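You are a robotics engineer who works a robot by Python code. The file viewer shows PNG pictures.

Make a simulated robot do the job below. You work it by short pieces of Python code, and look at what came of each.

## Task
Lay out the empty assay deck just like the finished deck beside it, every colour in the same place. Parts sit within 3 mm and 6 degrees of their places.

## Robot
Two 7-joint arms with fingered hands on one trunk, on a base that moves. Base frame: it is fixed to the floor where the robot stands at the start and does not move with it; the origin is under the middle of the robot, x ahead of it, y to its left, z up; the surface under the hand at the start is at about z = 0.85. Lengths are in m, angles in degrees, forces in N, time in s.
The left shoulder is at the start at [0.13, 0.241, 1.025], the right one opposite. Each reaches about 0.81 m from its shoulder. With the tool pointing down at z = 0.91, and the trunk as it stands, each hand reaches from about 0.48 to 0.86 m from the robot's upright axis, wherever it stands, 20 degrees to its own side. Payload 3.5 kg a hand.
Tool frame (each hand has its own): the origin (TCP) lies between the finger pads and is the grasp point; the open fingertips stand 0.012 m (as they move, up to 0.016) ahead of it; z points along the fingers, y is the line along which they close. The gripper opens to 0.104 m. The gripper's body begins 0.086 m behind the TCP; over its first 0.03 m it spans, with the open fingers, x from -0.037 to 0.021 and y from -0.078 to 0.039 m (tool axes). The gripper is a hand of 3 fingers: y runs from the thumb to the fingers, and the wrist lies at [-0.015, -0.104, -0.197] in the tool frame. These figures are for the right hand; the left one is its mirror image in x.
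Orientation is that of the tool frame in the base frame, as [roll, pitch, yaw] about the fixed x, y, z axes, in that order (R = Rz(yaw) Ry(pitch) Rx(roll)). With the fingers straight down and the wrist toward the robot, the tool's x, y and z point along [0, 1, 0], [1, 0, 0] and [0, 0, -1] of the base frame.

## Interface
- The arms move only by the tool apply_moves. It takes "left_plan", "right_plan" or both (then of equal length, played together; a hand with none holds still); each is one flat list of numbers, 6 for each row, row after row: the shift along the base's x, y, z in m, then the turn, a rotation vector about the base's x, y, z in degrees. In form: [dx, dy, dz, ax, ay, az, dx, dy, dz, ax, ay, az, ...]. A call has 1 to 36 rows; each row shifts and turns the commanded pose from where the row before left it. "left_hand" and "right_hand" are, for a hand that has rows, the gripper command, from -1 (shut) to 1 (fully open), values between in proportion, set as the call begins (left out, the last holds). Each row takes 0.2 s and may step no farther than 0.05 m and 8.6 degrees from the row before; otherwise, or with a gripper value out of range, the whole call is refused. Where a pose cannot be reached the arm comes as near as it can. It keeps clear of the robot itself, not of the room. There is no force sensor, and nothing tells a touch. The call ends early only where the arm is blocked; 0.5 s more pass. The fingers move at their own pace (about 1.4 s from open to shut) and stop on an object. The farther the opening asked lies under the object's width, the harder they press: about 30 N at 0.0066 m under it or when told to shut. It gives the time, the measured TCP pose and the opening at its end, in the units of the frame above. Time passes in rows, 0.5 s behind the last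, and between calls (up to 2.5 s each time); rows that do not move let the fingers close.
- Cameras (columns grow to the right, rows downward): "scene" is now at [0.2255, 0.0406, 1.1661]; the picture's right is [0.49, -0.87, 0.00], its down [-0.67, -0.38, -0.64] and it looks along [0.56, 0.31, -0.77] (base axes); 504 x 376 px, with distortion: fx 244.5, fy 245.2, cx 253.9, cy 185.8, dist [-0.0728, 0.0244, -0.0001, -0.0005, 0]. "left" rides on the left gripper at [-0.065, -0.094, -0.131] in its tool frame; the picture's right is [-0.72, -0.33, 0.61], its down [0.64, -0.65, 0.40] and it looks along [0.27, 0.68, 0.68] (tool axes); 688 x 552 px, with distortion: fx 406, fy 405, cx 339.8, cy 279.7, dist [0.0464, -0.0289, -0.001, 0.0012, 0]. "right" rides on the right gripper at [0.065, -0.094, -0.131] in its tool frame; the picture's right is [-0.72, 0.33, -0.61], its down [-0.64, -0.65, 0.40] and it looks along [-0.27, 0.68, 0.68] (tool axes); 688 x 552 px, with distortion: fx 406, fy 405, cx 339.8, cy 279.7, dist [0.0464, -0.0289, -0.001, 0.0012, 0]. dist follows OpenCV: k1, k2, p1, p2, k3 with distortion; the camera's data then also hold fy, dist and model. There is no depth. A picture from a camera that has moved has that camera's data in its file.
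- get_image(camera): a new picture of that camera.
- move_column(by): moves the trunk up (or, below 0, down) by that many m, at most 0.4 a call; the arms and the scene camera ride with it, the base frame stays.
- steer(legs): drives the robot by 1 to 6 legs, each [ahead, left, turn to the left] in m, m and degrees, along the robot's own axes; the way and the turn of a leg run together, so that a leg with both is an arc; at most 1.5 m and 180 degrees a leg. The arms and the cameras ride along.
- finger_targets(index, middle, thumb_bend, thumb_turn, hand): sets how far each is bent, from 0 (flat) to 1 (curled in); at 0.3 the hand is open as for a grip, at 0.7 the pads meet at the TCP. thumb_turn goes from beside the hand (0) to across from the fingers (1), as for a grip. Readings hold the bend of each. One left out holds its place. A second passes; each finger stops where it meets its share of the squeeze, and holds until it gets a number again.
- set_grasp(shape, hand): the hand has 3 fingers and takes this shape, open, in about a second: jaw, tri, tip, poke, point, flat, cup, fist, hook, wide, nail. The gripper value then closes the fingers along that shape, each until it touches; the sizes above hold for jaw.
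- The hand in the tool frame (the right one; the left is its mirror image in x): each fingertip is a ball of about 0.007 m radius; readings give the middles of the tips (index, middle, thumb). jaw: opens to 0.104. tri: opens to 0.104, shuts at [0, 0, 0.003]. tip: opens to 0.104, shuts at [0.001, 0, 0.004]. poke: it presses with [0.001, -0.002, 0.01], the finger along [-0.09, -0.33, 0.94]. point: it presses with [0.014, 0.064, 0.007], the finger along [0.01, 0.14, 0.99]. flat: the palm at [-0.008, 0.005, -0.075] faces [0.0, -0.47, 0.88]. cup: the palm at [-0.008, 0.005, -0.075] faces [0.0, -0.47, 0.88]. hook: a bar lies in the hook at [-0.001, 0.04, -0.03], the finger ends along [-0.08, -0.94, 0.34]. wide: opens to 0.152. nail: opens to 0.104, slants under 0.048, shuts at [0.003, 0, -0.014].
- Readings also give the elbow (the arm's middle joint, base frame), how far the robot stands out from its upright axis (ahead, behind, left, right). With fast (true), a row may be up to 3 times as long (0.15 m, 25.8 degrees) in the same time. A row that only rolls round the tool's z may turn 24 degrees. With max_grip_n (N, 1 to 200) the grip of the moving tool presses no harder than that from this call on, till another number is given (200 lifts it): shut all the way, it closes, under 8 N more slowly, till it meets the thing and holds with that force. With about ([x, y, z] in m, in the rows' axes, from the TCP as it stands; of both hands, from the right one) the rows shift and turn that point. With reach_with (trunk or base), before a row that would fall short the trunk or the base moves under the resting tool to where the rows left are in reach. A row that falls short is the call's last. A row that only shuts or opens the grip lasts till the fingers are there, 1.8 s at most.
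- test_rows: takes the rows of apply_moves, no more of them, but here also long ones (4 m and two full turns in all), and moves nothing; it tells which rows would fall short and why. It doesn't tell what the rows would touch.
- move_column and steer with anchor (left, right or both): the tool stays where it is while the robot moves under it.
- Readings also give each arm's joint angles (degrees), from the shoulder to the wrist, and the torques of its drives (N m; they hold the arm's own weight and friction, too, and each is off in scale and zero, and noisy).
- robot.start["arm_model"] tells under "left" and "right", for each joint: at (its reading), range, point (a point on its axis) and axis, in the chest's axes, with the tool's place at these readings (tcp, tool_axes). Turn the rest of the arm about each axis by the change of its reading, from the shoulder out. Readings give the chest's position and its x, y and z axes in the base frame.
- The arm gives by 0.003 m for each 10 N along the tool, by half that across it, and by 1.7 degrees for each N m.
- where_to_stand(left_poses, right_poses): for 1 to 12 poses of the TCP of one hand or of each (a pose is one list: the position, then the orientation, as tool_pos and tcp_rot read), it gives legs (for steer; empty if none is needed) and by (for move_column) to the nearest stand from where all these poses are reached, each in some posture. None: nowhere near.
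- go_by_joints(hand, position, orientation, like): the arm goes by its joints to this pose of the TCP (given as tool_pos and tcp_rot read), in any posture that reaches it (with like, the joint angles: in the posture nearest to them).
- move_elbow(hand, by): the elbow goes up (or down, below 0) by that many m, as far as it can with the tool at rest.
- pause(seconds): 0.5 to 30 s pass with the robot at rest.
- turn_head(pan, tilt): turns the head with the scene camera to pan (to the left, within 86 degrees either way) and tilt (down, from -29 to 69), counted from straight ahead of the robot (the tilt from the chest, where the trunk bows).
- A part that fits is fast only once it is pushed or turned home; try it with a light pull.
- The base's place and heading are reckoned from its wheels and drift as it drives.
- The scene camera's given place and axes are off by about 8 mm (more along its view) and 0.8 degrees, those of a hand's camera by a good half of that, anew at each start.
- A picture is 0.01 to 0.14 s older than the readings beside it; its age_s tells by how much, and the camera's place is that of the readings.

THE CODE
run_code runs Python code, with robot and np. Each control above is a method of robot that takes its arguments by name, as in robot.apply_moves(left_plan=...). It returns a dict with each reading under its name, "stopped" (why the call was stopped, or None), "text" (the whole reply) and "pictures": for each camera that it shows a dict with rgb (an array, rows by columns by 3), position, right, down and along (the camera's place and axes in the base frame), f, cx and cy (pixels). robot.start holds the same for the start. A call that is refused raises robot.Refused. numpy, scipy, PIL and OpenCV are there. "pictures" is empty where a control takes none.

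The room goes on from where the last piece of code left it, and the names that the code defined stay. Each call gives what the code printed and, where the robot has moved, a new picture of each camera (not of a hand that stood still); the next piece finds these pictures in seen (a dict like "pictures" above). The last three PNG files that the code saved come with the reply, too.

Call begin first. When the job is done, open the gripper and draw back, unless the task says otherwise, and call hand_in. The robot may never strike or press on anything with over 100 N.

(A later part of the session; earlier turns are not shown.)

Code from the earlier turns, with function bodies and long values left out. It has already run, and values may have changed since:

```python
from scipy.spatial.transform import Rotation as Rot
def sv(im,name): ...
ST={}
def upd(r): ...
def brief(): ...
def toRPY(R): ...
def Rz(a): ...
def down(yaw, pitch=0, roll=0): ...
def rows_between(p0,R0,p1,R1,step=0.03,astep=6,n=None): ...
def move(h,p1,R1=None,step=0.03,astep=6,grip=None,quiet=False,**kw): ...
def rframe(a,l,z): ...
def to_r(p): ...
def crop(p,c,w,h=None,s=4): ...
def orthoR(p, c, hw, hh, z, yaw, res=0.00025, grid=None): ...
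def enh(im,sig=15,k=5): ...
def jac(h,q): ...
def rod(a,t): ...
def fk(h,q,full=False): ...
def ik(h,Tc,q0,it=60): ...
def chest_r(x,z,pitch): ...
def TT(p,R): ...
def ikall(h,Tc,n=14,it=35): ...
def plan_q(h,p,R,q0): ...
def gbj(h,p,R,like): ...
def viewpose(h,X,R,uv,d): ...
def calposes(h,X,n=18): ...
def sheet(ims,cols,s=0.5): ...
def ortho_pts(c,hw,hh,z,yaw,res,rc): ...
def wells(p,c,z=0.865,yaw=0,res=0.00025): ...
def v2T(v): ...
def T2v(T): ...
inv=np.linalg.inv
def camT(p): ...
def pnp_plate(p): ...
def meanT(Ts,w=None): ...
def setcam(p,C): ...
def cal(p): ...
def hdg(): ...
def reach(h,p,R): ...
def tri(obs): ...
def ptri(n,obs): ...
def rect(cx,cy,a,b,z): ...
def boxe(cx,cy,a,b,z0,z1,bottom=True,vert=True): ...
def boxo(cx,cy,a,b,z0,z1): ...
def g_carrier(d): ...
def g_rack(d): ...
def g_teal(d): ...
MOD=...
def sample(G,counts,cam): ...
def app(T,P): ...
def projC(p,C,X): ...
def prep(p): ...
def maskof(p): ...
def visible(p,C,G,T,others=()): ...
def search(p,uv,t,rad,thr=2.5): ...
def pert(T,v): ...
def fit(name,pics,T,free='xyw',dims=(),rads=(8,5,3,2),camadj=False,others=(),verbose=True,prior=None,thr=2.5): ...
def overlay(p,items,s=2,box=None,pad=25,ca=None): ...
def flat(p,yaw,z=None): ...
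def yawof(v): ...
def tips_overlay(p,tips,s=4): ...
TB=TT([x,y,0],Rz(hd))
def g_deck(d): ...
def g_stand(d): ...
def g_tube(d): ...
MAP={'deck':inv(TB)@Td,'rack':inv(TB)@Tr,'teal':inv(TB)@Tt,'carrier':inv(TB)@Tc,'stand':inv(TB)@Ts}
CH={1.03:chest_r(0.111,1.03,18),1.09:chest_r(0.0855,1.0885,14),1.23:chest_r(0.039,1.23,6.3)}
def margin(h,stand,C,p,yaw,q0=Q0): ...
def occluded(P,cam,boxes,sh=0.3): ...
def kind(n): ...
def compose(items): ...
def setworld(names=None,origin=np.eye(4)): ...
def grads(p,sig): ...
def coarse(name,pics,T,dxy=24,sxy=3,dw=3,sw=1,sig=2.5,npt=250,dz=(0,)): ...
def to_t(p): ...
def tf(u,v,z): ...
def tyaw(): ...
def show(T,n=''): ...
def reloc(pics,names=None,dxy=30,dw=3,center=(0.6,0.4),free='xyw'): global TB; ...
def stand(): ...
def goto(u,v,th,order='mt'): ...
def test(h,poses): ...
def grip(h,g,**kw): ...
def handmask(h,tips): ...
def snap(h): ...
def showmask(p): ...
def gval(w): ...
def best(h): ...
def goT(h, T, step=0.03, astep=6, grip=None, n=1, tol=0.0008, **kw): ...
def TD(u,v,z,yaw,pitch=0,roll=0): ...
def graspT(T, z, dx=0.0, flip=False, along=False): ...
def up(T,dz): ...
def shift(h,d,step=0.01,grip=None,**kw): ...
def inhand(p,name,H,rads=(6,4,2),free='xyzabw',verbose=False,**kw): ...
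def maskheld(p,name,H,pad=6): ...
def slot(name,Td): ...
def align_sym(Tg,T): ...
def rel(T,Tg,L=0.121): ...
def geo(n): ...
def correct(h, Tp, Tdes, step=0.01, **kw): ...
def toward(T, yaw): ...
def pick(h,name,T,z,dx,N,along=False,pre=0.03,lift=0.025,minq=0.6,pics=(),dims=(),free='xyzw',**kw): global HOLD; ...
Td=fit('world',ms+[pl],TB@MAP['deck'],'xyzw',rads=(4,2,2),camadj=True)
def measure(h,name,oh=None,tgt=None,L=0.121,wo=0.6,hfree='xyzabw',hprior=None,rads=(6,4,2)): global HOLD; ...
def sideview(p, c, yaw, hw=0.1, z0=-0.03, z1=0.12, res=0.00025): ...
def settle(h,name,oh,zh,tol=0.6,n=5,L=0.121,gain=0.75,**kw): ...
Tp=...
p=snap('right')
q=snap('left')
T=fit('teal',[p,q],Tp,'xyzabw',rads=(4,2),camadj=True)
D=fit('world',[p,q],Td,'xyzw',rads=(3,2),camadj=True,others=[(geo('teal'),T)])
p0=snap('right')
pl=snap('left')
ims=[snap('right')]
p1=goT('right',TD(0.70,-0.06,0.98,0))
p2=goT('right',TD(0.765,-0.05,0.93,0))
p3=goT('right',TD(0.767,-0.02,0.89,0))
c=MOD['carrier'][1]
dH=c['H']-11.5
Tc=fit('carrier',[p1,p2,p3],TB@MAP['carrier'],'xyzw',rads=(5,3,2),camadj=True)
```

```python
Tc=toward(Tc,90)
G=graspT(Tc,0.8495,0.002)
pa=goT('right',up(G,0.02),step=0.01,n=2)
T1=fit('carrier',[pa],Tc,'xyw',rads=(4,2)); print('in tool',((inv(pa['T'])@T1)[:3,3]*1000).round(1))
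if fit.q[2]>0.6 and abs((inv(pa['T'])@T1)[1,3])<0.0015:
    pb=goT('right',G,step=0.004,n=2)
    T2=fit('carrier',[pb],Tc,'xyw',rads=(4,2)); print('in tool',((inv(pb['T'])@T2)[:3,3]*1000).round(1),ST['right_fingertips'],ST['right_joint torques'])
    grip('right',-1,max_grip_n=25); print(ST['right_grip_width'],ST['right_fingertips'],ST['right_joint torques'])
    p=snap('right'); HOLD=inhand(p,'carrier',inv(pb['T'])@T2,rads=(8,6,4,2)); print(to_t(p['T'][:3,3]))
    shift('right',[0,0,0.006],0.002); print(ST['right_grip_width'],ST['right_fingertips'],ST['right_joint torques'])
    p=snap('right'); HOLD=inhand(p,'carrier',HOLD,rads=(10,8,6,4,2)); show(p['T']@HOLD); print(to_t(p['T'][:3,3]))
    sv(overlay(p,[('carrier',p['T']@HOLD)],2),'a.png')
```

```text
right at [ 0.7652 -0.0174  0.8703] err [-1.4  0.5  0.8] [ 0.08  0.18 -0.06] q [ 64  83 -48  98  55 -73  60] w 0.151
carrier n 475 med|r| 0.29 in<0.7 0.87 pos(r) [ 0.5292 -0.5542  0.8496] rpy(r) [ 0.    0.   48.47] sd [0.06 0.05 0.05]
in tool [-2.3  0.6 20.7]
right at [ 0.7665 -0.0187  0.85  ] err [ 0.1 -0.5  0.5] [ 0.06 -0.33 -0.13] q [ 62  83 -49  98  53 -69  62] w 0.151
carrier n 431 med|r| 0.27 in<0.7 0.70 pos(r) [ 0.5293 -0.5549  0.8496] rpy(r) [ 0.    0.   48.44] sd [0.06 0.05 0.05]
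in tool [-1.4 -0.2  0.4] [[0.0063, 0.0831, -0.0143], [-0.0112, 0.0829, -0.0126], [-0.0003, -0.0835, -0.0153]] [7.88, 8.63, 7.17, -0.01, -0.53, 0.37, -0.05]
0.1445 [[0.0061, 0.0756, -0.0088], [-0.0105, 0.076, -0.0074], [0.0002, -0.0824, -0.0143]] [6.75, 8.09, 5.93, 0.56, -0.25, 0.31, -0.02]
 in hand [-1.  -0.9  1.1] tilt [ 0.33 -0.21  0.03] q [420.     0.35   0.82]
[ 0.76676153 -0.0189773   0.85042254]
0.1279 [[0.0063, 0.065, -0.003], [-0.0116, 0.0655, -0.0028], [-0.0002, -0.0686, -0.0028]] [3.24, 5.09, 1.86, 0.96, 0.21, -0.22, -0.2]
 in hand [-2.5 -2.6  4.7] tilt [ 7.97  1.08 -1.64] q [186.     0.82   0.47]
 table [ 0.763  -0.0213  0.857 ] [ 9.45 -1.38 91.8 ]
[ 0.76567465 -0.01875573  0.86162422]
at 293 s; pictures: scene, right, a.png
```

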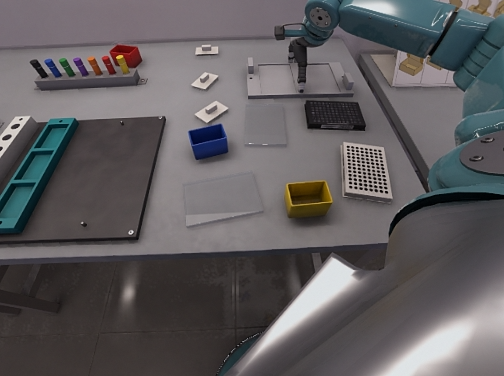

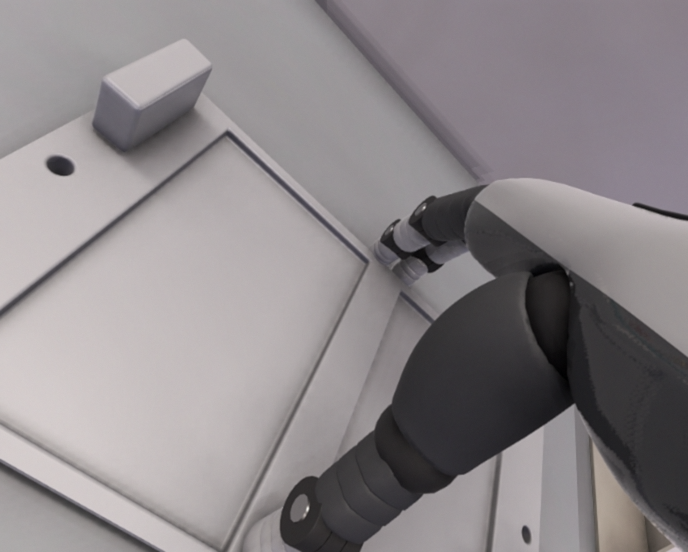

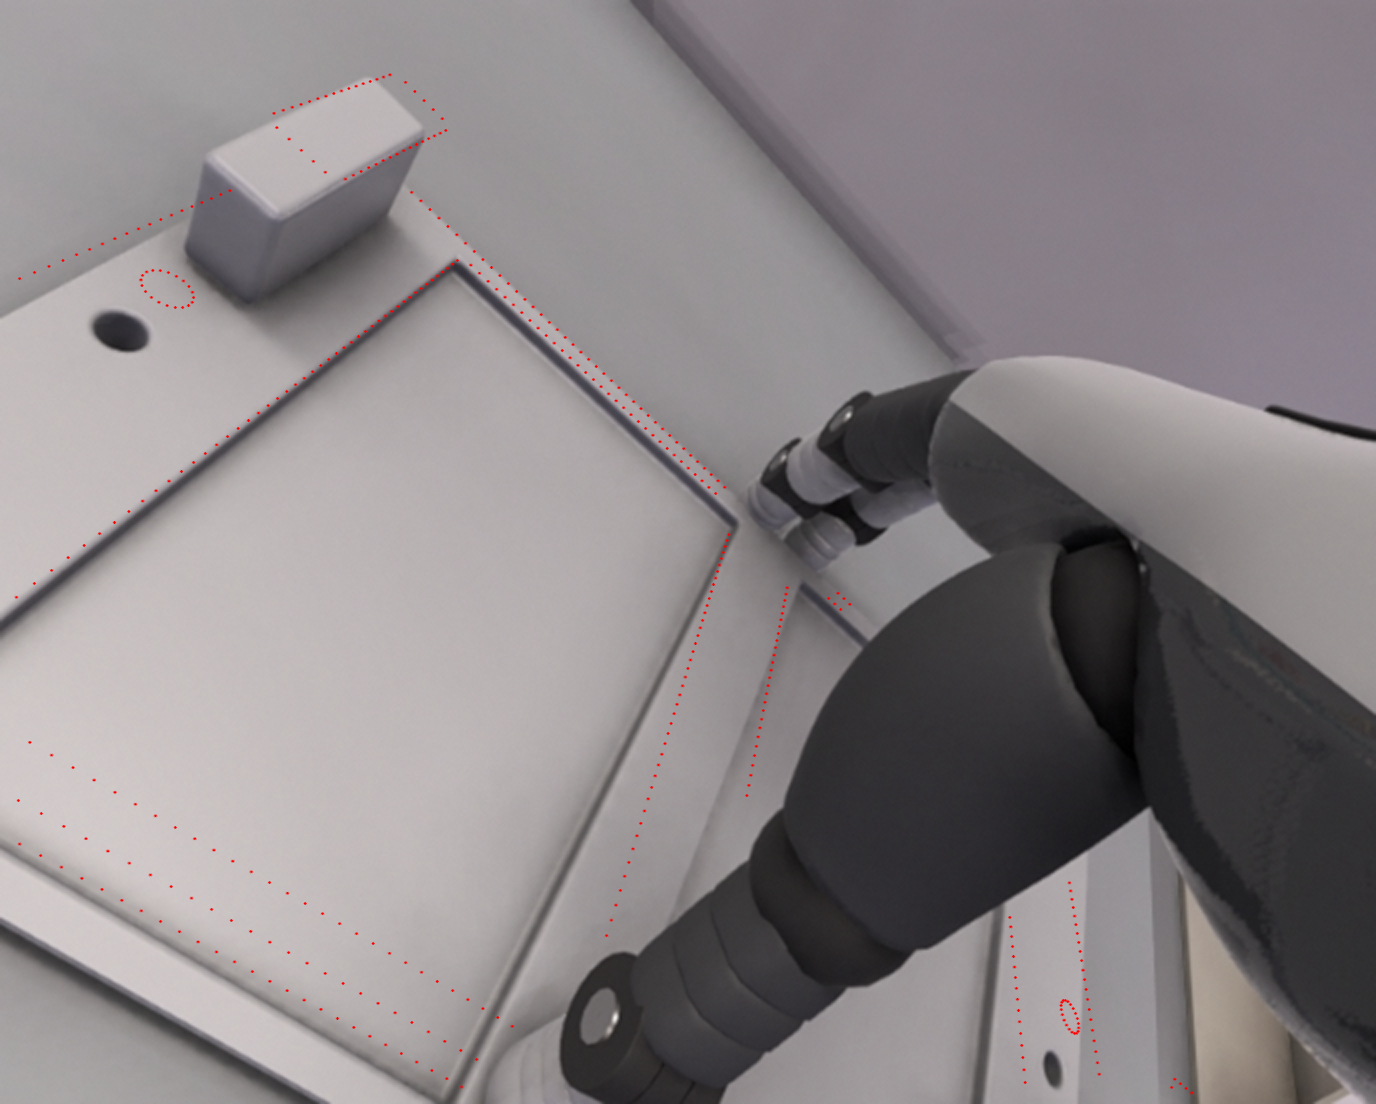

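```python
shift('right',[0,0,0.03],0.01,grip=1)
grip('right',1)
shift('right',[0,0,0.07],0.02)
upd(robot.set_grasp(shape='tip',hand='right'))
p=goT('right',TD(0.72,-0.06,0.98,0))
Tc=fit('carrier',[p],Tc,'xyw',rads=(8,5,3,2)); show(Tc); MAP['carrier']=inv(TB)@Tc
ims=[]
for g in(1,0.2,-0.2,-0.7):
    grip('right',g); print(g,ST['right_grip_width'],ST['right_fingertips'],ST['right_bend']); ims.append(snap('right'))
grip('right',1)
sv(sheet([showmask(p) for p in ims],2,1),'a.png')
```

```text
right at [ 0.7193 -0.0595  0.9811] err [-0.8  0.4  1.1] [ 0.19 -0.05  0.07] q [ 75  95 -44 108  67 -84  55] w 0.1018
carrier n 229 med|r| 0.25 in<0.7 0.90 pos(r) [ 0.5278 -0.5539  0.8496] rpy(r) [ 0.    0.   48.86] sd [0.6  0.14 0.13]
 table [ 0.7645 -0.0204  0.8496] [ 0.    0.   90.56]
1 0.1018 [[0.0006, 0.0583, 0.002], [-0.0094, -0.0037, -0.0473], [-0.0002, -0.0598, 0.0013]] [0.3, 0.93, 0.32, 0.98]
0.2 0.0604 [[-0.0006, 0.0378, 0.0043], [-0.0094, -0.0037, -0.0473], [0.0, -0.0392, 0.0037]] [0.46, 0.93, 0.47, 1.0]
-0.2 0.0418 [[0.0, 0.0266, 0.0041], [-0.0094, -0.0037, -0.0473], [0.0, -0.029, 0.0031]] [0.54, 0.93, 0.54, 1.0]
-0.7 0.0135 [[0.0004, 0.0099, 0.004], [-0.0092, -0.0046, -0.0477], [0.0011, -0.0106, 0.002]] [0.69, 0.93, 0.66, 1.0]
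at 307 s; pictures: scene, right, a.png
```

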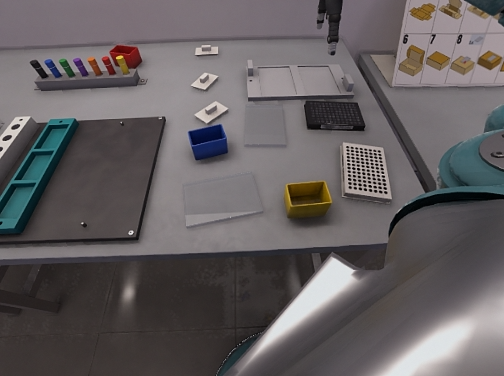

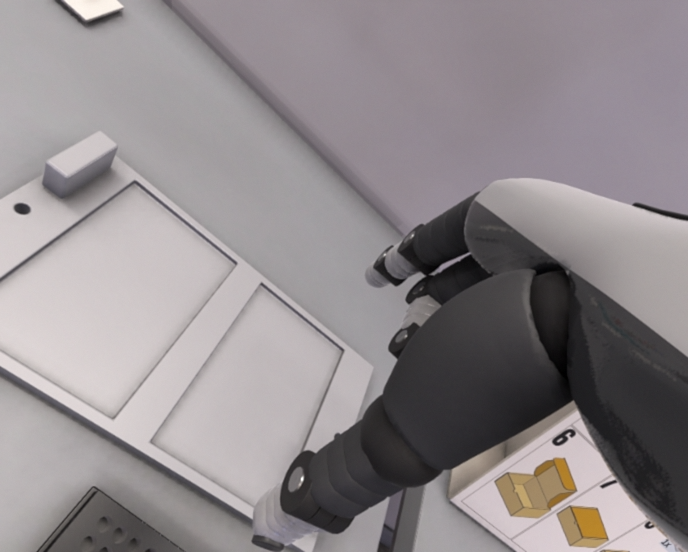

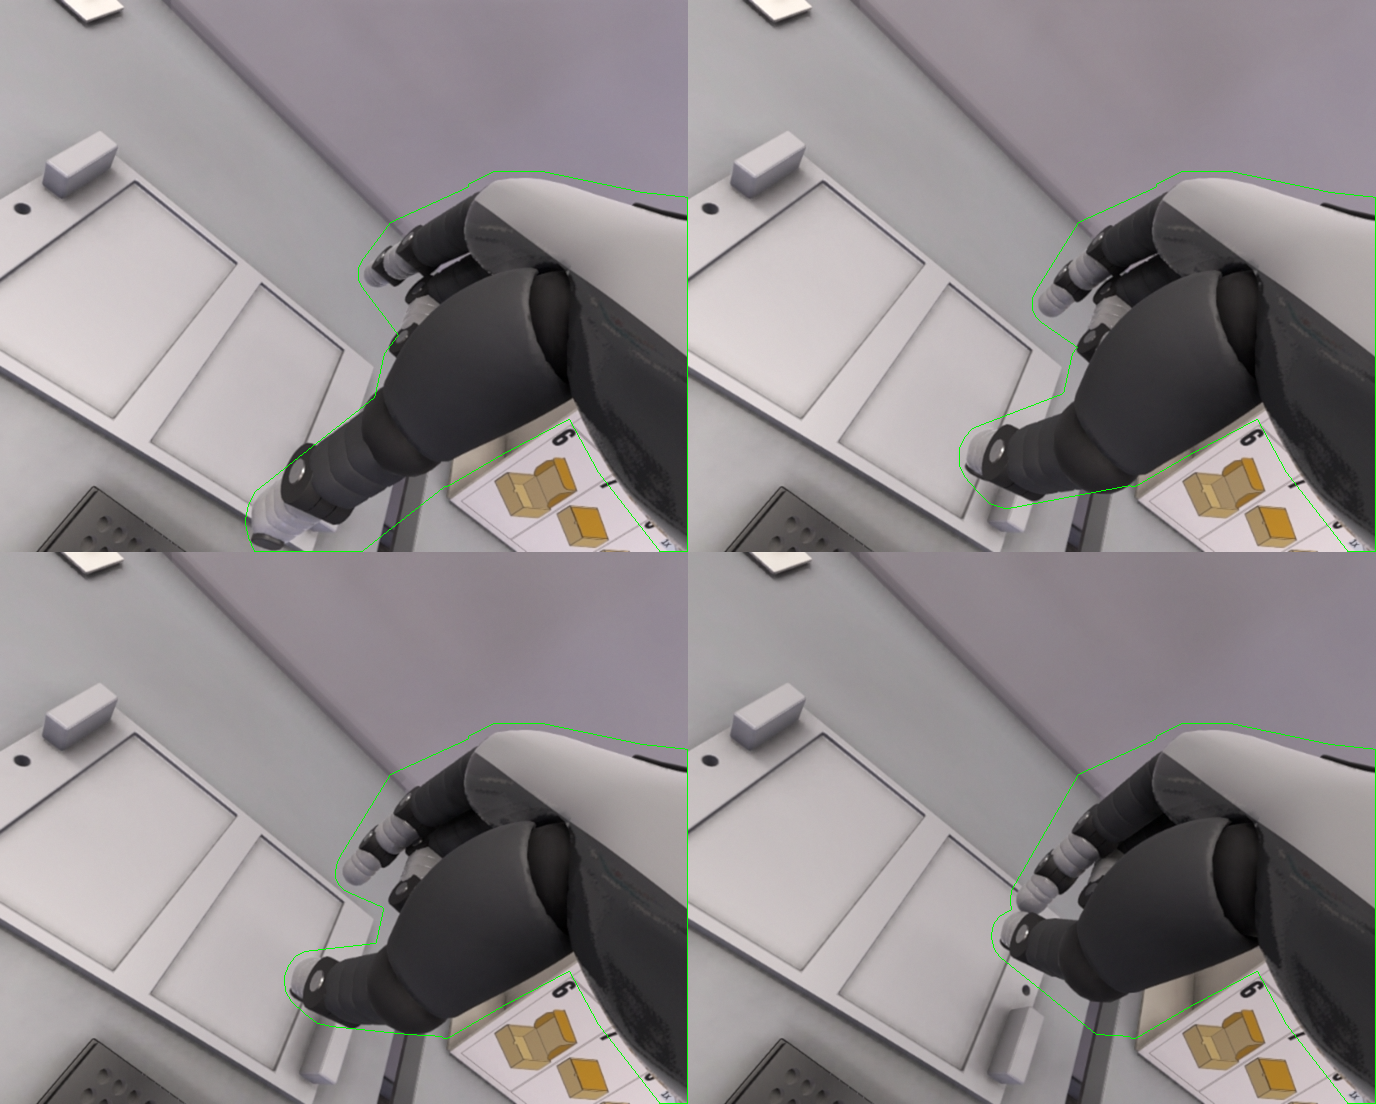

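```python
c=MOD['carrier'][1]
def handles(T,z):
    return {h:TT(app(T,[k*c['hx']/1000,-k*c['hy']/1000,z]),down(yawof(T[:3,0])-90)) for h,k in(('left',1),('right',-1))}
def marg2(stand_,C,T,z=0.027):
    B=TT([stand_[0],stand_[1],0],Rz(stand_[2])); o=[]
    for h,G in handles(T,z).items():
        q,e,m=ik(h,inv(B@C)@G,[95,20,-75,70,60,-80,50],it=30); o.append(int(m) if e<0.001 and q[5]<0 else -1)
    return o
Ts_=MAP['carrier']; Te_=TT([0.477,0.388,0.8615],Rz(180))
print('start')
for z in(1.03,1.09):
  for th in(-20,-10,0,10):
    print(z,th,[np.min([marg2((0.025,v,th),CH[z],up(Ts_,dz)) for dz in(0,0.08)],0).tolist() for v in np.arange(-0.2,0.16,0.05)])
print('end')
for z in(1.03,1.09):
  for th in(35,45,55,65):
    print(z,th,[np.min([marg2((0.01,v,th),CH[z],up(Te_,dz)) for dz in(0,0.08)],0).tolist() for v in np.arange(-0.2,0.16,0.05)])
```

```text
start
1.03 -20 [[33, -1], [32, -1], [30, -1], [29, -1], [28, -1], [27, 10], [28, 16], [28, 21]]
1.03 -10 [[36, -1], [35, -1], [33, 10], [33, 20], [32, 28], [32, 35], [32, 36], [19, 37]]
1.03 0 [[39, 12], [39, 23], [39, 30], [33, 30], [25, 30], [-1, 31], [-1, 32], [-1, 33]]
1.03 10 [[-1, 26], [-1, 25], [-1, 25], [-1, 25], [-1, 26], [-1, 28], [-1, 29], [-1, 31]]
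1.09 -20 [[43, -1], [41, -1], [39, -1], [37, -1], [36, -1], [35, -1], [35, -1], [36, -1]]
1.09 -10 [[44, -1], [43, -1], [42, 6], [40, 17], [40, 26], [38, 32], [28, 38], [-1, 43]]
1.09 0 [[25, 8], [30, 21], [30, 30], [25, 36], [-1, 37], [-1, 38], [-1, 40], [-1, 41]]
1.09 10 [[-1, 32], [-1, 31], [-1, 31], [-1, 32], [-1, 33], [-1, 35], [-1, 37], [-1, 40]]
end
1.03 35 [[12, -1], [12, -1], [12, -1], [13, 25], [13, 37], [13, 36], [13, 35], [13, 34]]
1.03 45 [[14, -1], [14, -1], [14, 35], [15, 36], [15, 35], [15, 34], [14, 34], [11, 33]]
1.03 55 [[17, -1], [15, 38], [14, 36], [15, 35], [15, 34], [12, 33], [6, 33], [0, 28]]
1.03 65 [[-1, 37], [1, 35], [4, 34], [4, 33], [2, 33], [-1, 33], [-1, 28], [-1, 24]]
1.09 35 [[14, -1], [13, -1], [14, -1], [14, 19], [15, 36], [16, 42], [17, 41], [15, 41]]
1.09 45 [[17, -1], [15, -1], [15, 30], [15, 43], [16, 42], [16, 42], [16, 41], [10, 40]]
1.09 55 [[20, -1], [18, 33], [16, 43], [15, 42], [15, 42], [12, 42], [6, 38], [0, 32]]
1.09 65 [[-1, 32], [-1, 43], [3, 42], [4, 42], [2, 43], [-1, 37], [-1, 31], [-1, 27]]
at 307 s; pictures: none, as the robot has not moved
```

```python
upd(robot.set_grasp(shape='tip',hand='left'))
def play2(rl,rr,gl=None,gr=None,**kw):
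    for i in range(0,len(rl),36):
        a=dict(left_plan=[float(x) for r in rl[i:i+36] for x in r],right_plan=[float(x) for r in rr[i:i+36] for x in r])
        if gl is not None: a['left_hand']=float(gl)
        if gr is not None: a['right_hand']=float(gr)
        r=upd(robot.apply_moves(**a,**kw))
        if r['stopped']: break
    return r
def interpT(A,B,s):
    rv=Rot.from_matrix(B[:3,:3]@A[:3,:3].T).as_rotvec(); return TT(A[:3,3]*(1-s)+B[:3,3]*s,Rot.from_rotvec(rv*s).as_matrix()@A[:3,:3])
def objrows(A,B,OFF,n,ease=True):
    ss=np.linspace(0,1,n+1)
    if ease and n>4: ss=0.5*ss+0.5*(ss*ss*(3-2*ss))
    out={}
    for h in OFF:
        Ts=[interpT(A,B,s)@OFF[h] for s in ss]
        out[h]=[list(b[:3,3]-a[:3,3])+list(np.degrees(T2v(b@inv(a))[3:])) for a,b in zip(Ts[:-1],Ts[1:])]
    return out
E=handles(TB@up(Te_,0.09),0.027)
goT('right',E['right'],grip=gval(0.065))
goT('left',TD(0.2,0.5,1.05,50),grip=gval(0.065))
goT('left',E['left'])
print(ST['left_elbow'],ST['right_elbow'])
OFFN=handles(np.eye(4),0.027)
R=objrows(TB@up(Te_,0.09),TB@Te_,OFFN,3)
print(robot.test_rows(left_plan=[float(x) for r in R['left'] for x in r],right_plan=[float(x) for r in R['right'] for x in r])['text'])
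```

```text
right at [0.5983 0.3483 0.978 ] err [ 1.7 -0.5 -0.5] [-0.01  0.01  0.08] q [ 93  32 -50  75  78 -83 -11] w 0.0686
left at [0.2008 0.5003 1.0482] err [ 0.7  0.4 -1.8] [ 0.03  0.11 -0.1 ] q [ 117   51  -64  130   81 -109   80] w 0.0687
left at [0.3543 0.4264 0.9782] err [-2.9 -1.  -0.3] [ 0.12 -0.16  0.34] q [ 133    7 -104   96   90 -102  130] w 0.0686
[0.005, 0.447, 1.2203] [0.5021, 0.0518, 1.0495]
every row is in reach
left fingertips at the last pose, as now bent (base frame): [[0.25, 0.475, 0.885], [0.249, 0.43, 0.936], [0.264, 0.396, 0.886]]
right fingertips at the last pose, as now bent (base frame): [[0.502, 0.44, 0.884], [0.518, 0.398, 0.935], [0.515, 0.361, 0.885]]
at 315 s; pictures: scene, right, left
```

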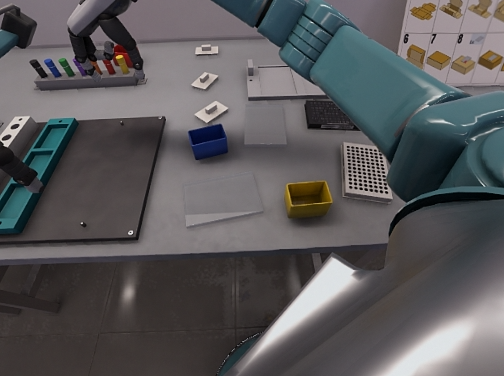

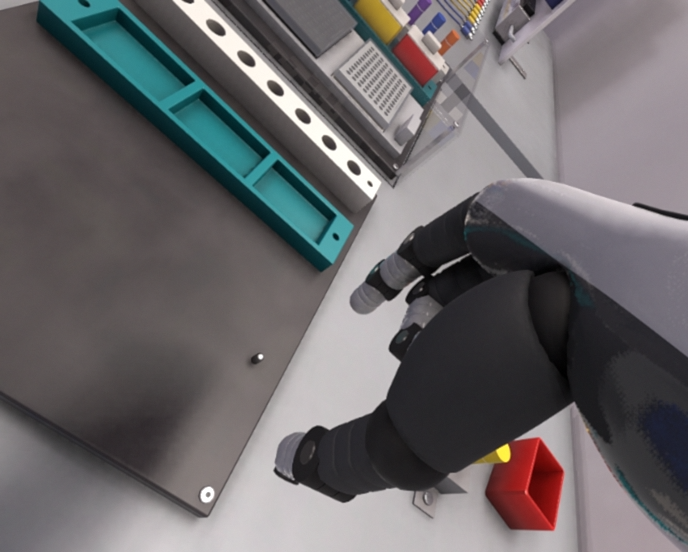

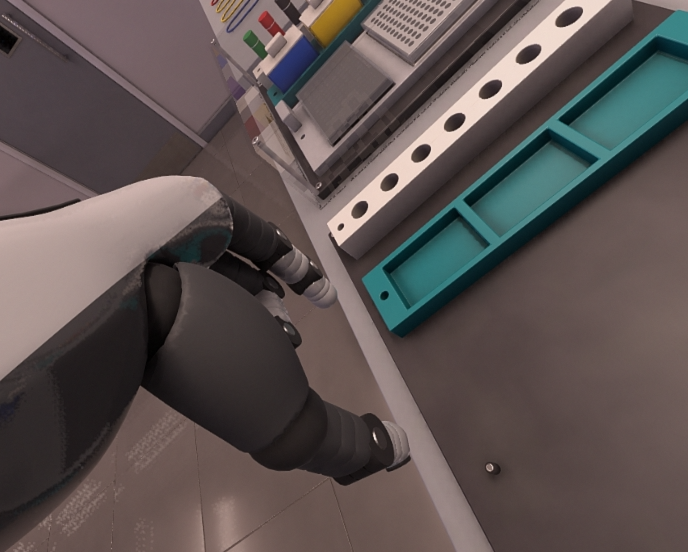

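```python
def both():
    pl=snap('left'); pr=snap('right'); M=inv(pl['T'])@pr['T']; N=inv(OFFN['left'])@OFFN['right']
    print(' pair err',((M-N)[:3,3]*1000).round(1),np.degrees(T2v(inv(N)@M)[3:]).round(2),'w',ST['left_grip_width'],ST['right_grip_width']); return pl,pr
pl,pr=both()
goto(0.022,0.02,-7,'tm')
pl,pr=both(); reloc([pl,pr],dxy=21,dw=2.25); print(stand())
A=meanT([pl['T']@inv(OFFN['left']),pr['T']@inv(OFFN['right'])]); show(A)
B=TB@up(MAP['carrier'],0.09)
for s0,s1 in((0,0.33),(0.33,0.66),(0.66,1)):
    R=objrows(interpT(A,B,s0),interpT(A,B,s1),OFFN,8); play2(R['left'],R['right']); pl,pr=both()
brief()
```

```text
pair err [-4.8 -1.4 -0.1] [0.08 0.18 0.35] w 0.0686 0.0686
stand [ 0.016  0.02  -5.201] out [0.694, 0.24, 0.308, 0.46]
 pair err [-4.1 -1.1  1.3] [-0.03  0.33  0.23] w 0.0686 0.0686
reloc shift [-21.2   4.1   0. ] 0.88 q [1565.      0.28    0.82]
[ 0.02994801  0.02088149 -6.08039408]
 table [ 0.6104 -0.1016  0.9517] [ -0.02   0.11 132.01]
 pair err [-4.3 -0.6  1.8] [ 0.1   0.12 -0.02] w 0.0686 0.0686
 pair err [-3.8  0.7  2.9] [0.01 0.29 0.11] w 0.0686 0.0686
 pair err [-4.7  3.2  0. ] [-0.72  0.24 -0.05] w 0.0686 0.0686
left [0.7344 0.2001 0.9657] [-179.7, 0.3, 101.4] w 0.0686 q [118.5, 14.7, -102.6, 48.3, 81.6, -64.5, 44.2]
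right [ 0.7096 -0.0546  0.9674] [179.6, 0.1, 101.4] w 0.0686 q [99.3, 14.0, -61.0, 66.0, 49.6, -83.3, 37.2]
base [-0.0079, -0.0241, 4.7] chest [0.085, -0.0145, 1.0825] [-0.177, 0.577] t 324.2
at 324 s; pictures: scene, right, left
```

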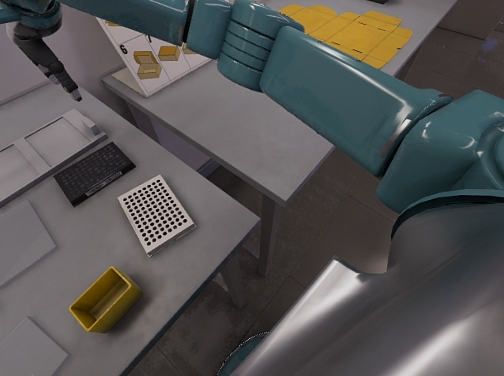

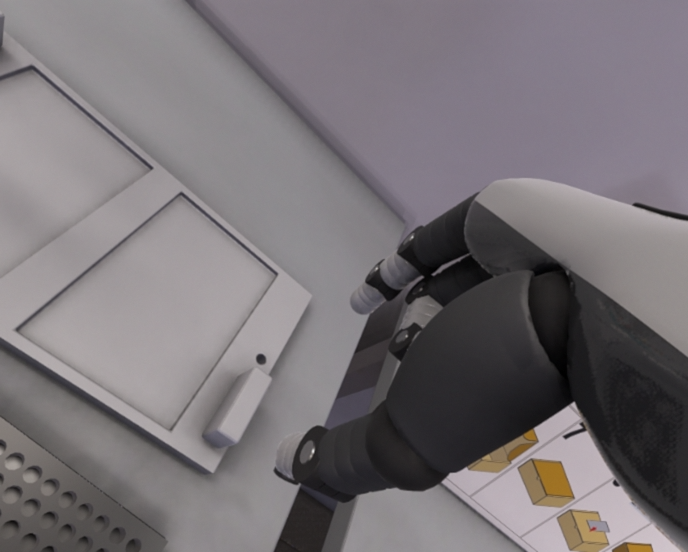

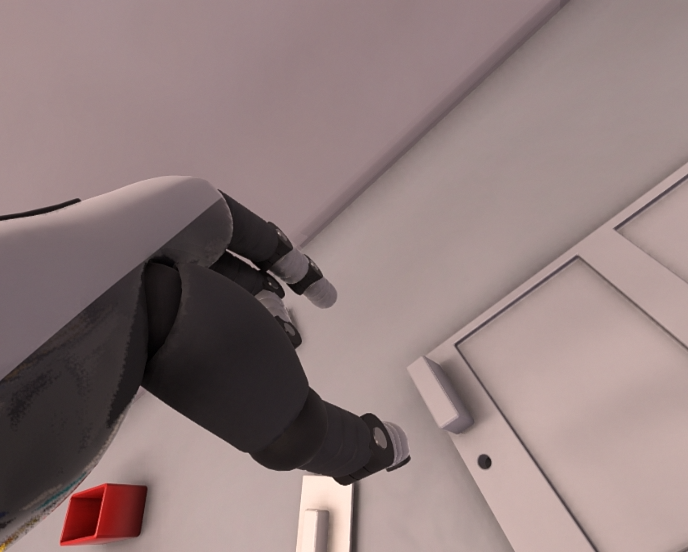

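```python
upd(robot.turn_head(pan=5,tilt=50))
Tc=fit('carrier',[pl,pr],TB@MAP['carrier'],'xyzw',rads=(6,4,2),camadj=True); show(Tc)
OFFN=handles(np.eye(4),0.029)
def go2(TG,n=1,step=0.015,tol=0.0007):
    for k in range(n+1):
        P={h:snap(h) for h in TG}; E={h:TG[h][:3,3]-P[h]['T'][:3,3] for h in TG}
        if k==n or (k>0 and max(np.linalg.norm(e) for e in E.values())<tol): break
        m=max(1,int(np.ceil(max(np.linalg.norm(e) for e in E.values())/step)))
        R={h:rows_between(P[h]['T'][:3,3],P[h]['T'][:3,:3],TG[h][:3,3],TG[h][:3,:3],n=m) for h in TG}
        play2(R['left'],R['right'])
    for h in TG: print(h,'err',(-E[h]*1000).round(1),np.degrees(T2v(P[h]['T']@inv(TG[h]))[3:]).round(2),np.round(ST[h+'_joint angles']).astype(int))
    return P['left'],P['right']
pl2,pr2=go2({h:up(Tc,0.03)@OFFN[h] for h in OFFN},n=1)
Tc=fit('carrier',[pl,pr,pl2,pr2],Tc,'xyzw',dims=['hx','hy','ha','hb','hH'],rads=(4,2,2),camadj=True); show(Tc); MOD['carrier'][1].update(fit.d)
OFFN=handles(np.eye(4),0.029)
if fit.q[2]>0.7:
    pl3,pr3=go2({h:Tc@OFFN[h] for h in OFFN},n=3,step=0.008)
    for p in(pl3,pr3):
        T=fit('carrier',[p],Tc,'xyzw',rads=(4,2)); print(p['cam'],'tool in handle frame',((inv(T@OFFN[p['cam']])@p['T'])[:3,3]*1000).round(1),p['tips'])
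    sv(np.hstack([overlay(p,[('carrier',Tc)],1) for p in(pl3,pr3)]),'a.png')
```

```text
carrier n 825 med|r| 0.13 in<0.7 0.96 pos(r) [0.7357 0.0371 0.8496] rpy(r) [ 0.    0.   96.64] sd [0.38 0.39 0.38 0.07]
 table [ 0.7656 -0.0203  0.8496] [ 0.    0.   90.56]
left err [ 0.8 -0.8  0.4] [ 0.11 -0.15  0.14] [ 114   15 -106   50   78  -58   49]
right err [ 0.8  0.9 -1.1] [-0.34  0.04  0.04] [ 93  15 -64  68  47 -78  40]
carrier n 1584 med|r| 0.14 in<0.7 0.97 pos(r) [0.7359 0.037  0.8497] rpy(r) [ 0.    0.   96.64] sd [0.26 0.26 0.26 0.05]
    {'hx': 119.67, 'hy': 38.88, 'ha': 13.18, 'hb': 40.8, 'hH': 34.69} [0.16 0.15 0.16 0.3  0.32]
 table [ 0.7658 -0.0205  0.8497] [ 0.    0.   90.56]
left err [-0.1  0.8  0.3] [-0.23 -0.25  0.06] [ 111   16 -106   52   76  -56   51]
right err [ 0.  -1.1 -1.1] [-0.29  0.02  0.06] [ 90  16 -65  68  45 -76  40]
carrier n 226 med|r| 0.12 in<0.7 0.94 pos(r) [0.7351 0.0388 0.8503] rpy(r) [ 0.    0.   96.63] sd [0.23 0.15 0.29 0.07]
left tool in handle frame [0.2 0.6 0.4] [[0.0003, 0.0395, 0.0041], [0.0083, -0.0044, -0.0473], [0.0005, -0.0409, 0.0029]]
carrier n 396 med|r| 0.22 in<0.7 0.95 pos(r) [0.7361 0.038  0.8496] rpy(r) [ 0.    0.   96.73] sd [0.1  0.06 0.11 0.07]
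right tool in handle frame [-0.9 -0.4  1.1] [[-0.0004, 0.0395, 0.0042], [-0.0089, -0.0042, -0.0469], [0.0006, -0.0402, 0.0028]]
at 330 s; pictures: scene, right, left, a.png
```

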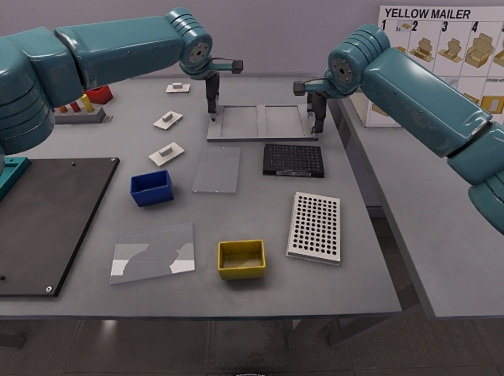

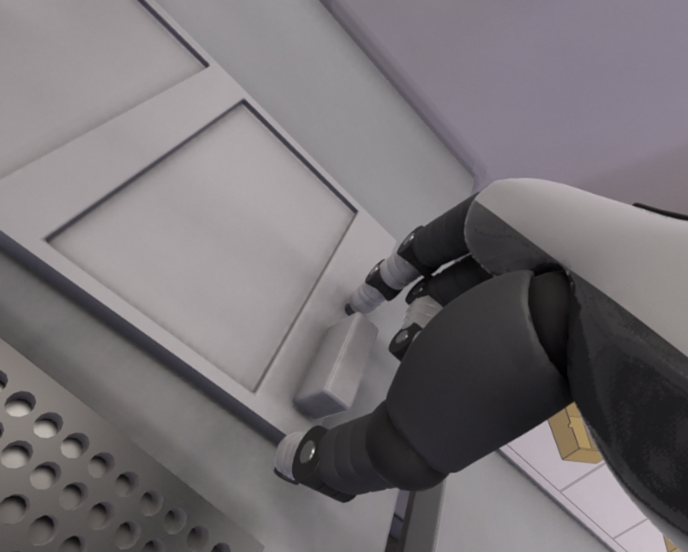

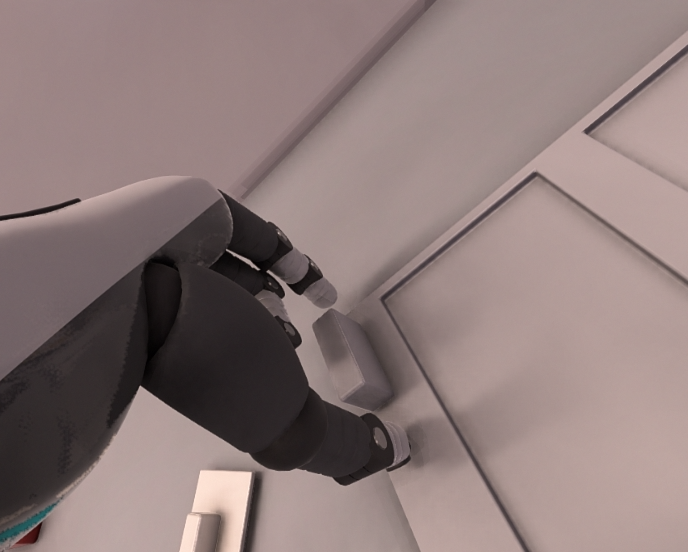

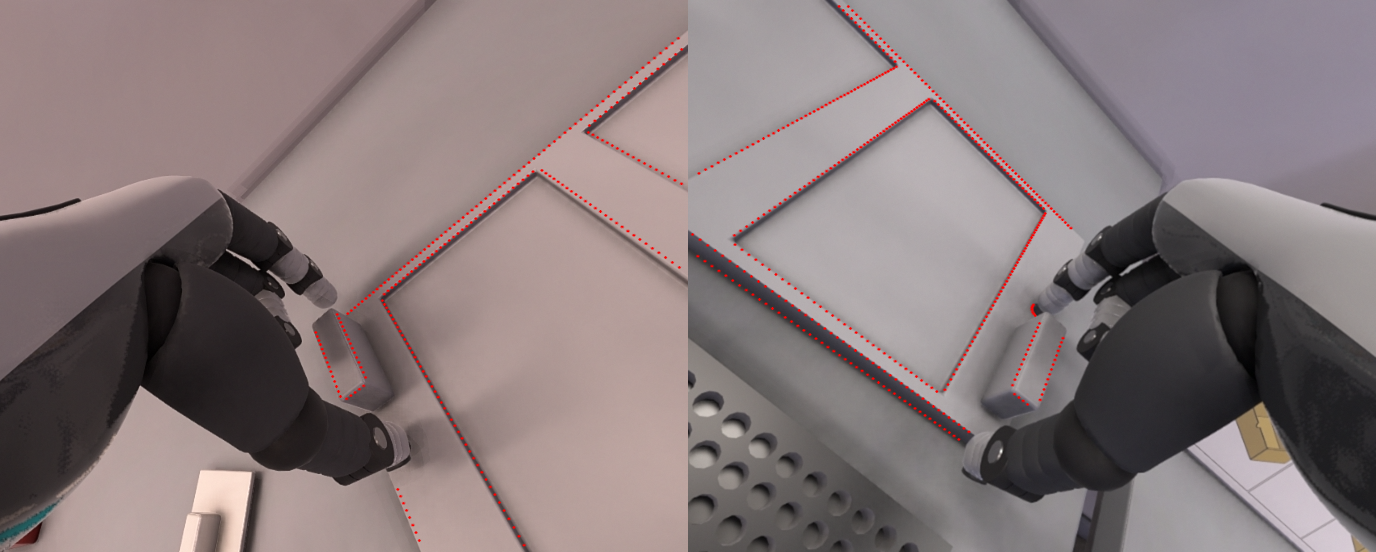

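```python
Z6=[[0.0]*6]
play2(Z6,Z6,-1,-1,max_grip_n=24); play2(Z6*3,Z6*3)
print(ST['left_grip_width'],ST['right_grip_width'],ST['left_fingertips'],ST['right_fingertips'])
H2={h:inv(OFFN[h]) for h in OFFN}
def look2(rads=(6,4,2)):
    P={h:snap(h) for h in H2}; Ts={}
    for h in H2:
        H=H2[h]; T=fit('carrier',[P[h]],P[h]['T']@H,'xyzabw',rads=rads,verbose=False); H2[h]=inv(P[h]['T'])@T; Ts[h]=T
        M=inv(T@OFFN[h])@P[h]['T']; print(' ',h,'tool vs handle',(M[:3,3]*1000).round(1),toRPY(M[:3,:3]).round(1),np.round(fit.q,2),'w',ST[h+'_grip_width'],np.round(ST[h+'_joint angles']).astype(int))
    T=fit('carrier',list(P.values()),meanT(list(Ts.values())),'xyzabw',rads=(4,2),camadj=True,verbose=False); show(T,' carrier')
    return T,P
T,P=look2(); tq0=(ST['left_joint torques'],ST['right_joint torques'])
u=[[0,0,0.002,0,0,0]]*4
play2(u,u); T,P=look2()
upd(robot.pause(seconds=3)); T,P=look2()
print(tq0,ST['left_joint torques'],ST['right_joint torques'])
sv(np.hstack([overlay(p,[('carrier',T)],1) for p in P.values()]),'a.png')
```

```text
0.0302 0.033 [[0.0, 0.0212, 0.0038], [0.0095, -0.0031, -0.058], [0.0004, -0.0282, 0.0028]] [[0.0006, 0.024, 0.0038], [-0.0085, -0.0034, -0.0579], [0.0002, -0.0266, 0.0028]]
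  left tool vs handle [-0.4  2.2 -1.2] [-0.  -0.2  0.1] [261.     0.2    0.91] w 0.0302 [ 111   16 -106   52   76  -56   51]
  right tool vs handle [-0.4  1.4  0.9] [ 0.1 -0.3  0.5] [395.     0.19   0.92] w 0.033 [ 90  16 -65  68  45 -76  41]
 carrier table [ 0.7643 -0.0191  0.8495] [-0.09  0.03 90.81]
  left tool vs handle [-0.2  2.1 -1.2] [-0.3 -0.6  0.1] [258.     0.21   0.92] w 0.0301 [ 111   16 -106   52   76  -57   51]
  right tool vs handle [-0.4  1.3  0.8] [-0.1 -0.7  0.5] [426.     0.21   0.94] w 0.0328 [ 91  15 -65  68  45 -76  41]
 carrier table [ 0.7642 -0.0197  0.8569] [ 0.19 -0.38 90.76]
  left tool vs handle [-0.6  2.  -1.1] [-0.5 -0.4  0.1] [258.     0.2    0.91] w 0.0302 [ 111   16 -106   52   76  -57   51]
  right tool vs handle [-0.3  1.3  0.7] [-0.2 -0.5  0.5] [425.     0.21   0.93] w 0.0327 [ 91  15 -64  68  45 -76  41]
 carrier table [ 0.7643 -0.0189  0.8568] [ 0.39 -0.26 90.83]
([18.99, 0.77, 4.78, -2.22, -0.88, 0.22, 0.08], [17.65, 1.55, 6.15, 1.37, -0.9, 0.23, -0.02]) [19.62, -0.68, 4.97, -1.22, -0.69, 0.31, 0.08] [18.48, 0.08, 6.2, 2.17, -0.73, 0.64, 0.07]
at 337 s; pictures: scene, right, left, a.png
```

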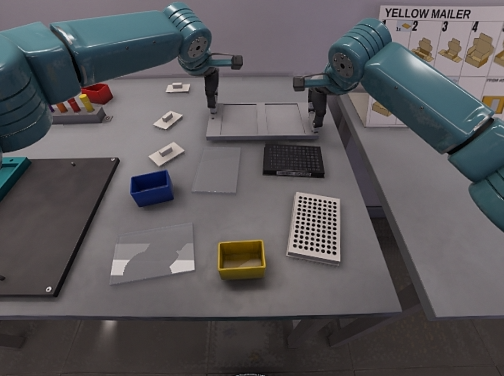

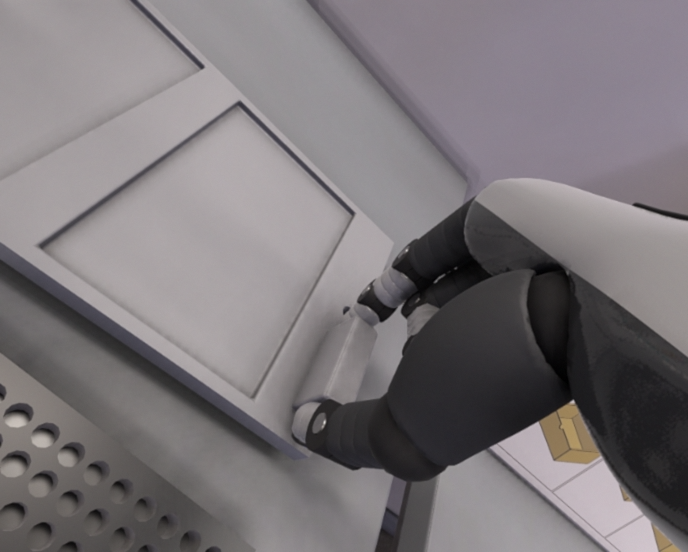

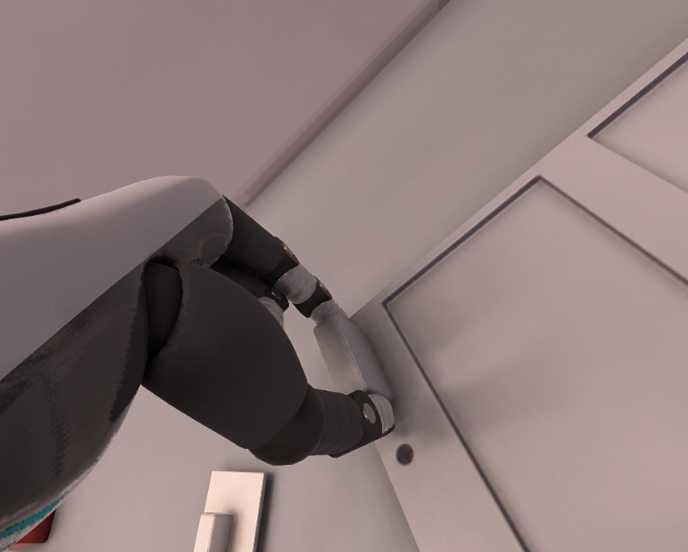

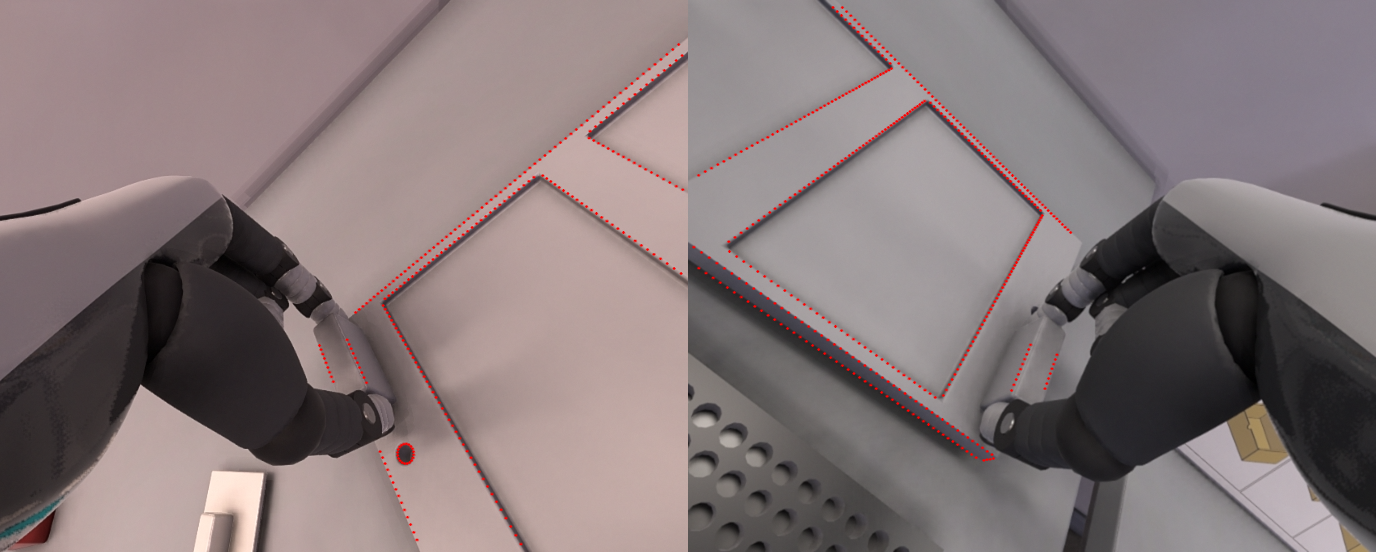

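```python
OFF0={h:inv(H2[h]) for h in H2}; MAP.pop('carrier')
def carry(T,P,Tdes,step=0.008,astep=1.5,gain=0.8):
    n=max(1,int(np.ceil(max(np.linalg.norm((Tdes-T)[:3,3])/step,np.degrees(np.linalg.norm(T2v(Tdes@inv(T))[3:]))/astep))))
    R=objrows(T,Tdes,OFF0,n)
    E={h:np.r_[(T@OFF0[h])[:3,3]-P[h]['T'][:3,3],0.5*np.degrees(T2v(T@OFF0[h]@inv(P[h]['T']))[3:])] for h in R}
    m=(E['left'][:3]+E['right'][:3])/2
    for h in R:
        e=E[h].copy(); e[:3]-=m; R[h]=[list(np.array(r)+gain*e/n) for r in R[h]]
    r=play2(R['left'],R['right']); T,P=look2()
    bad=max(np.abs((H2[h]@OFF0[h])[:3,3]).max() for h in H2)
    return T,P,(r['stopped'] is None)
def strain(T,P): return max(np.linalg.norm((T@OFF0[h])[:3,3]-P[h]['T'][:3,3]) for h in P)
S=TB@TT([0.76,-0.02,0.92],Rz(90.8)); A=TB@TT([0.61,-0.10,0.93],Rz(132))
T,P,ok=carry(T,P,S); print(strain(T,P))
for s in(0.2,0.4,0.6,0.8,1.0):
    if not ok or strain(T,P)>0.004: print('halt'); break
    T,P,ok=carry(T,P,interpT(S,A,s)); print(strain(T,P))
sv(np.hstack([overlay(p,[('carrier',T)],1) for p in P.values()]),'a.png')
```

```text
left tool vs handle [-0.8  1.9 -1.2] [-0.5 -0.1  0.1] [258.     0.2    0.93] w 0.0302 [ 118   16 -105   52   81  -62   48]
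  right tool vs handle [-0.3  1.5  0.7] [-0.2 -0.3  0.7] [413.     0.22   0.94] w 0.0324 [ 98  15 -63  68  49 -82  39]
 carrier table [ 0.7592 -0.021   0.9199] [ 0.38  0.03 90.98]
0.0004403008580237831
  left tool vs handle [-1.   1.9 -1.2] [-0.6 -0.1  0.2] [258.     0.18   0.93] w 0.03 [ 122   20 -107   71   74  -69   70]
  right tool vs handle [0.2 1.7 0.8] [-0.1 -0.5  0.4] [411.     0.22   0.94] w 0.0323 [ 96  21 -61  74  54 -81  31]
 carrier table [ 0.7304 -0.0361  0.9226] [-0.21  0.17 98.82]
0.0007320063104693101
  left tool vs handle [-1.2  1.8 -1.2] [-0.5 -0.4 -0.1] [260.     0.19   0.93] w 0.0301 [ 126   19 -109   82   75  -78   88]
  right tool vs handle [0.5 1.6 0.7] [-0.3 -1.   0.4] [418.     0.24   0.96] w 0.032 [ 95  25 -59  77  60 -79  21]
 carrier table [ 0.6992 -0.0524  0.9233] [  0.11  -0.54 107.2 ]
0.000971816019719265
  left tool vs handle [-1.1  1.8 -1.1] [-0.7 -0.9  0.1] [263.     0.18   0.93] w 0.0301 [ 128   17 -108   90   76  -87  103]
  right tool vs handle [0.5 1.7 0.7] [-0.3 -1.2  0.7] [419.     0.22   0.97] w 0.032 [ 94  29 -57  79  66 -78  11]
 carrier table [ 0.6697 -0.0682  0.9273] [ -0.12  -0.47 115.54]
0.0012714878185536202
  left tool vs handle [-0.9  1.5 -2.5] [ 0.1 -0.8  0.7] [247.     0.12   0.79] w 0.0303 [ 131   13 -108   96   81  -94  119]
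  right tool vs handle [-0.3  1.5  0.6] [-0.3 -0.5  0.9] [415.     0.2    0.97] w 0.0322 [ 93  32 -56  79  72 -78   1]
 carrier table [ 0.6403 -0.0837  0.9276] [ -0.06   0.6  124.07]
0.0006599112331663334
  left tool vs handle [-0.3  2.  -1.5] [-0.6 -0.9 -0.2] [256.     0.15   0.91] w 0.0303 [ 132    7 -106   97   88 -101  131]
  right tool vs handle [-1.   1.9  2.3] [-0.5  0.2  0.2] [394.     0.55   0.59] w 0.0322 [ 92  33 -54  78  78 -80  -9]
 carrier table [ 0.6112 -0.0995  0.9292] [  0.04  -0.51 131.62]
0.0006661735362561435
at 349 s; pictures: scene, right, left, a.png
```

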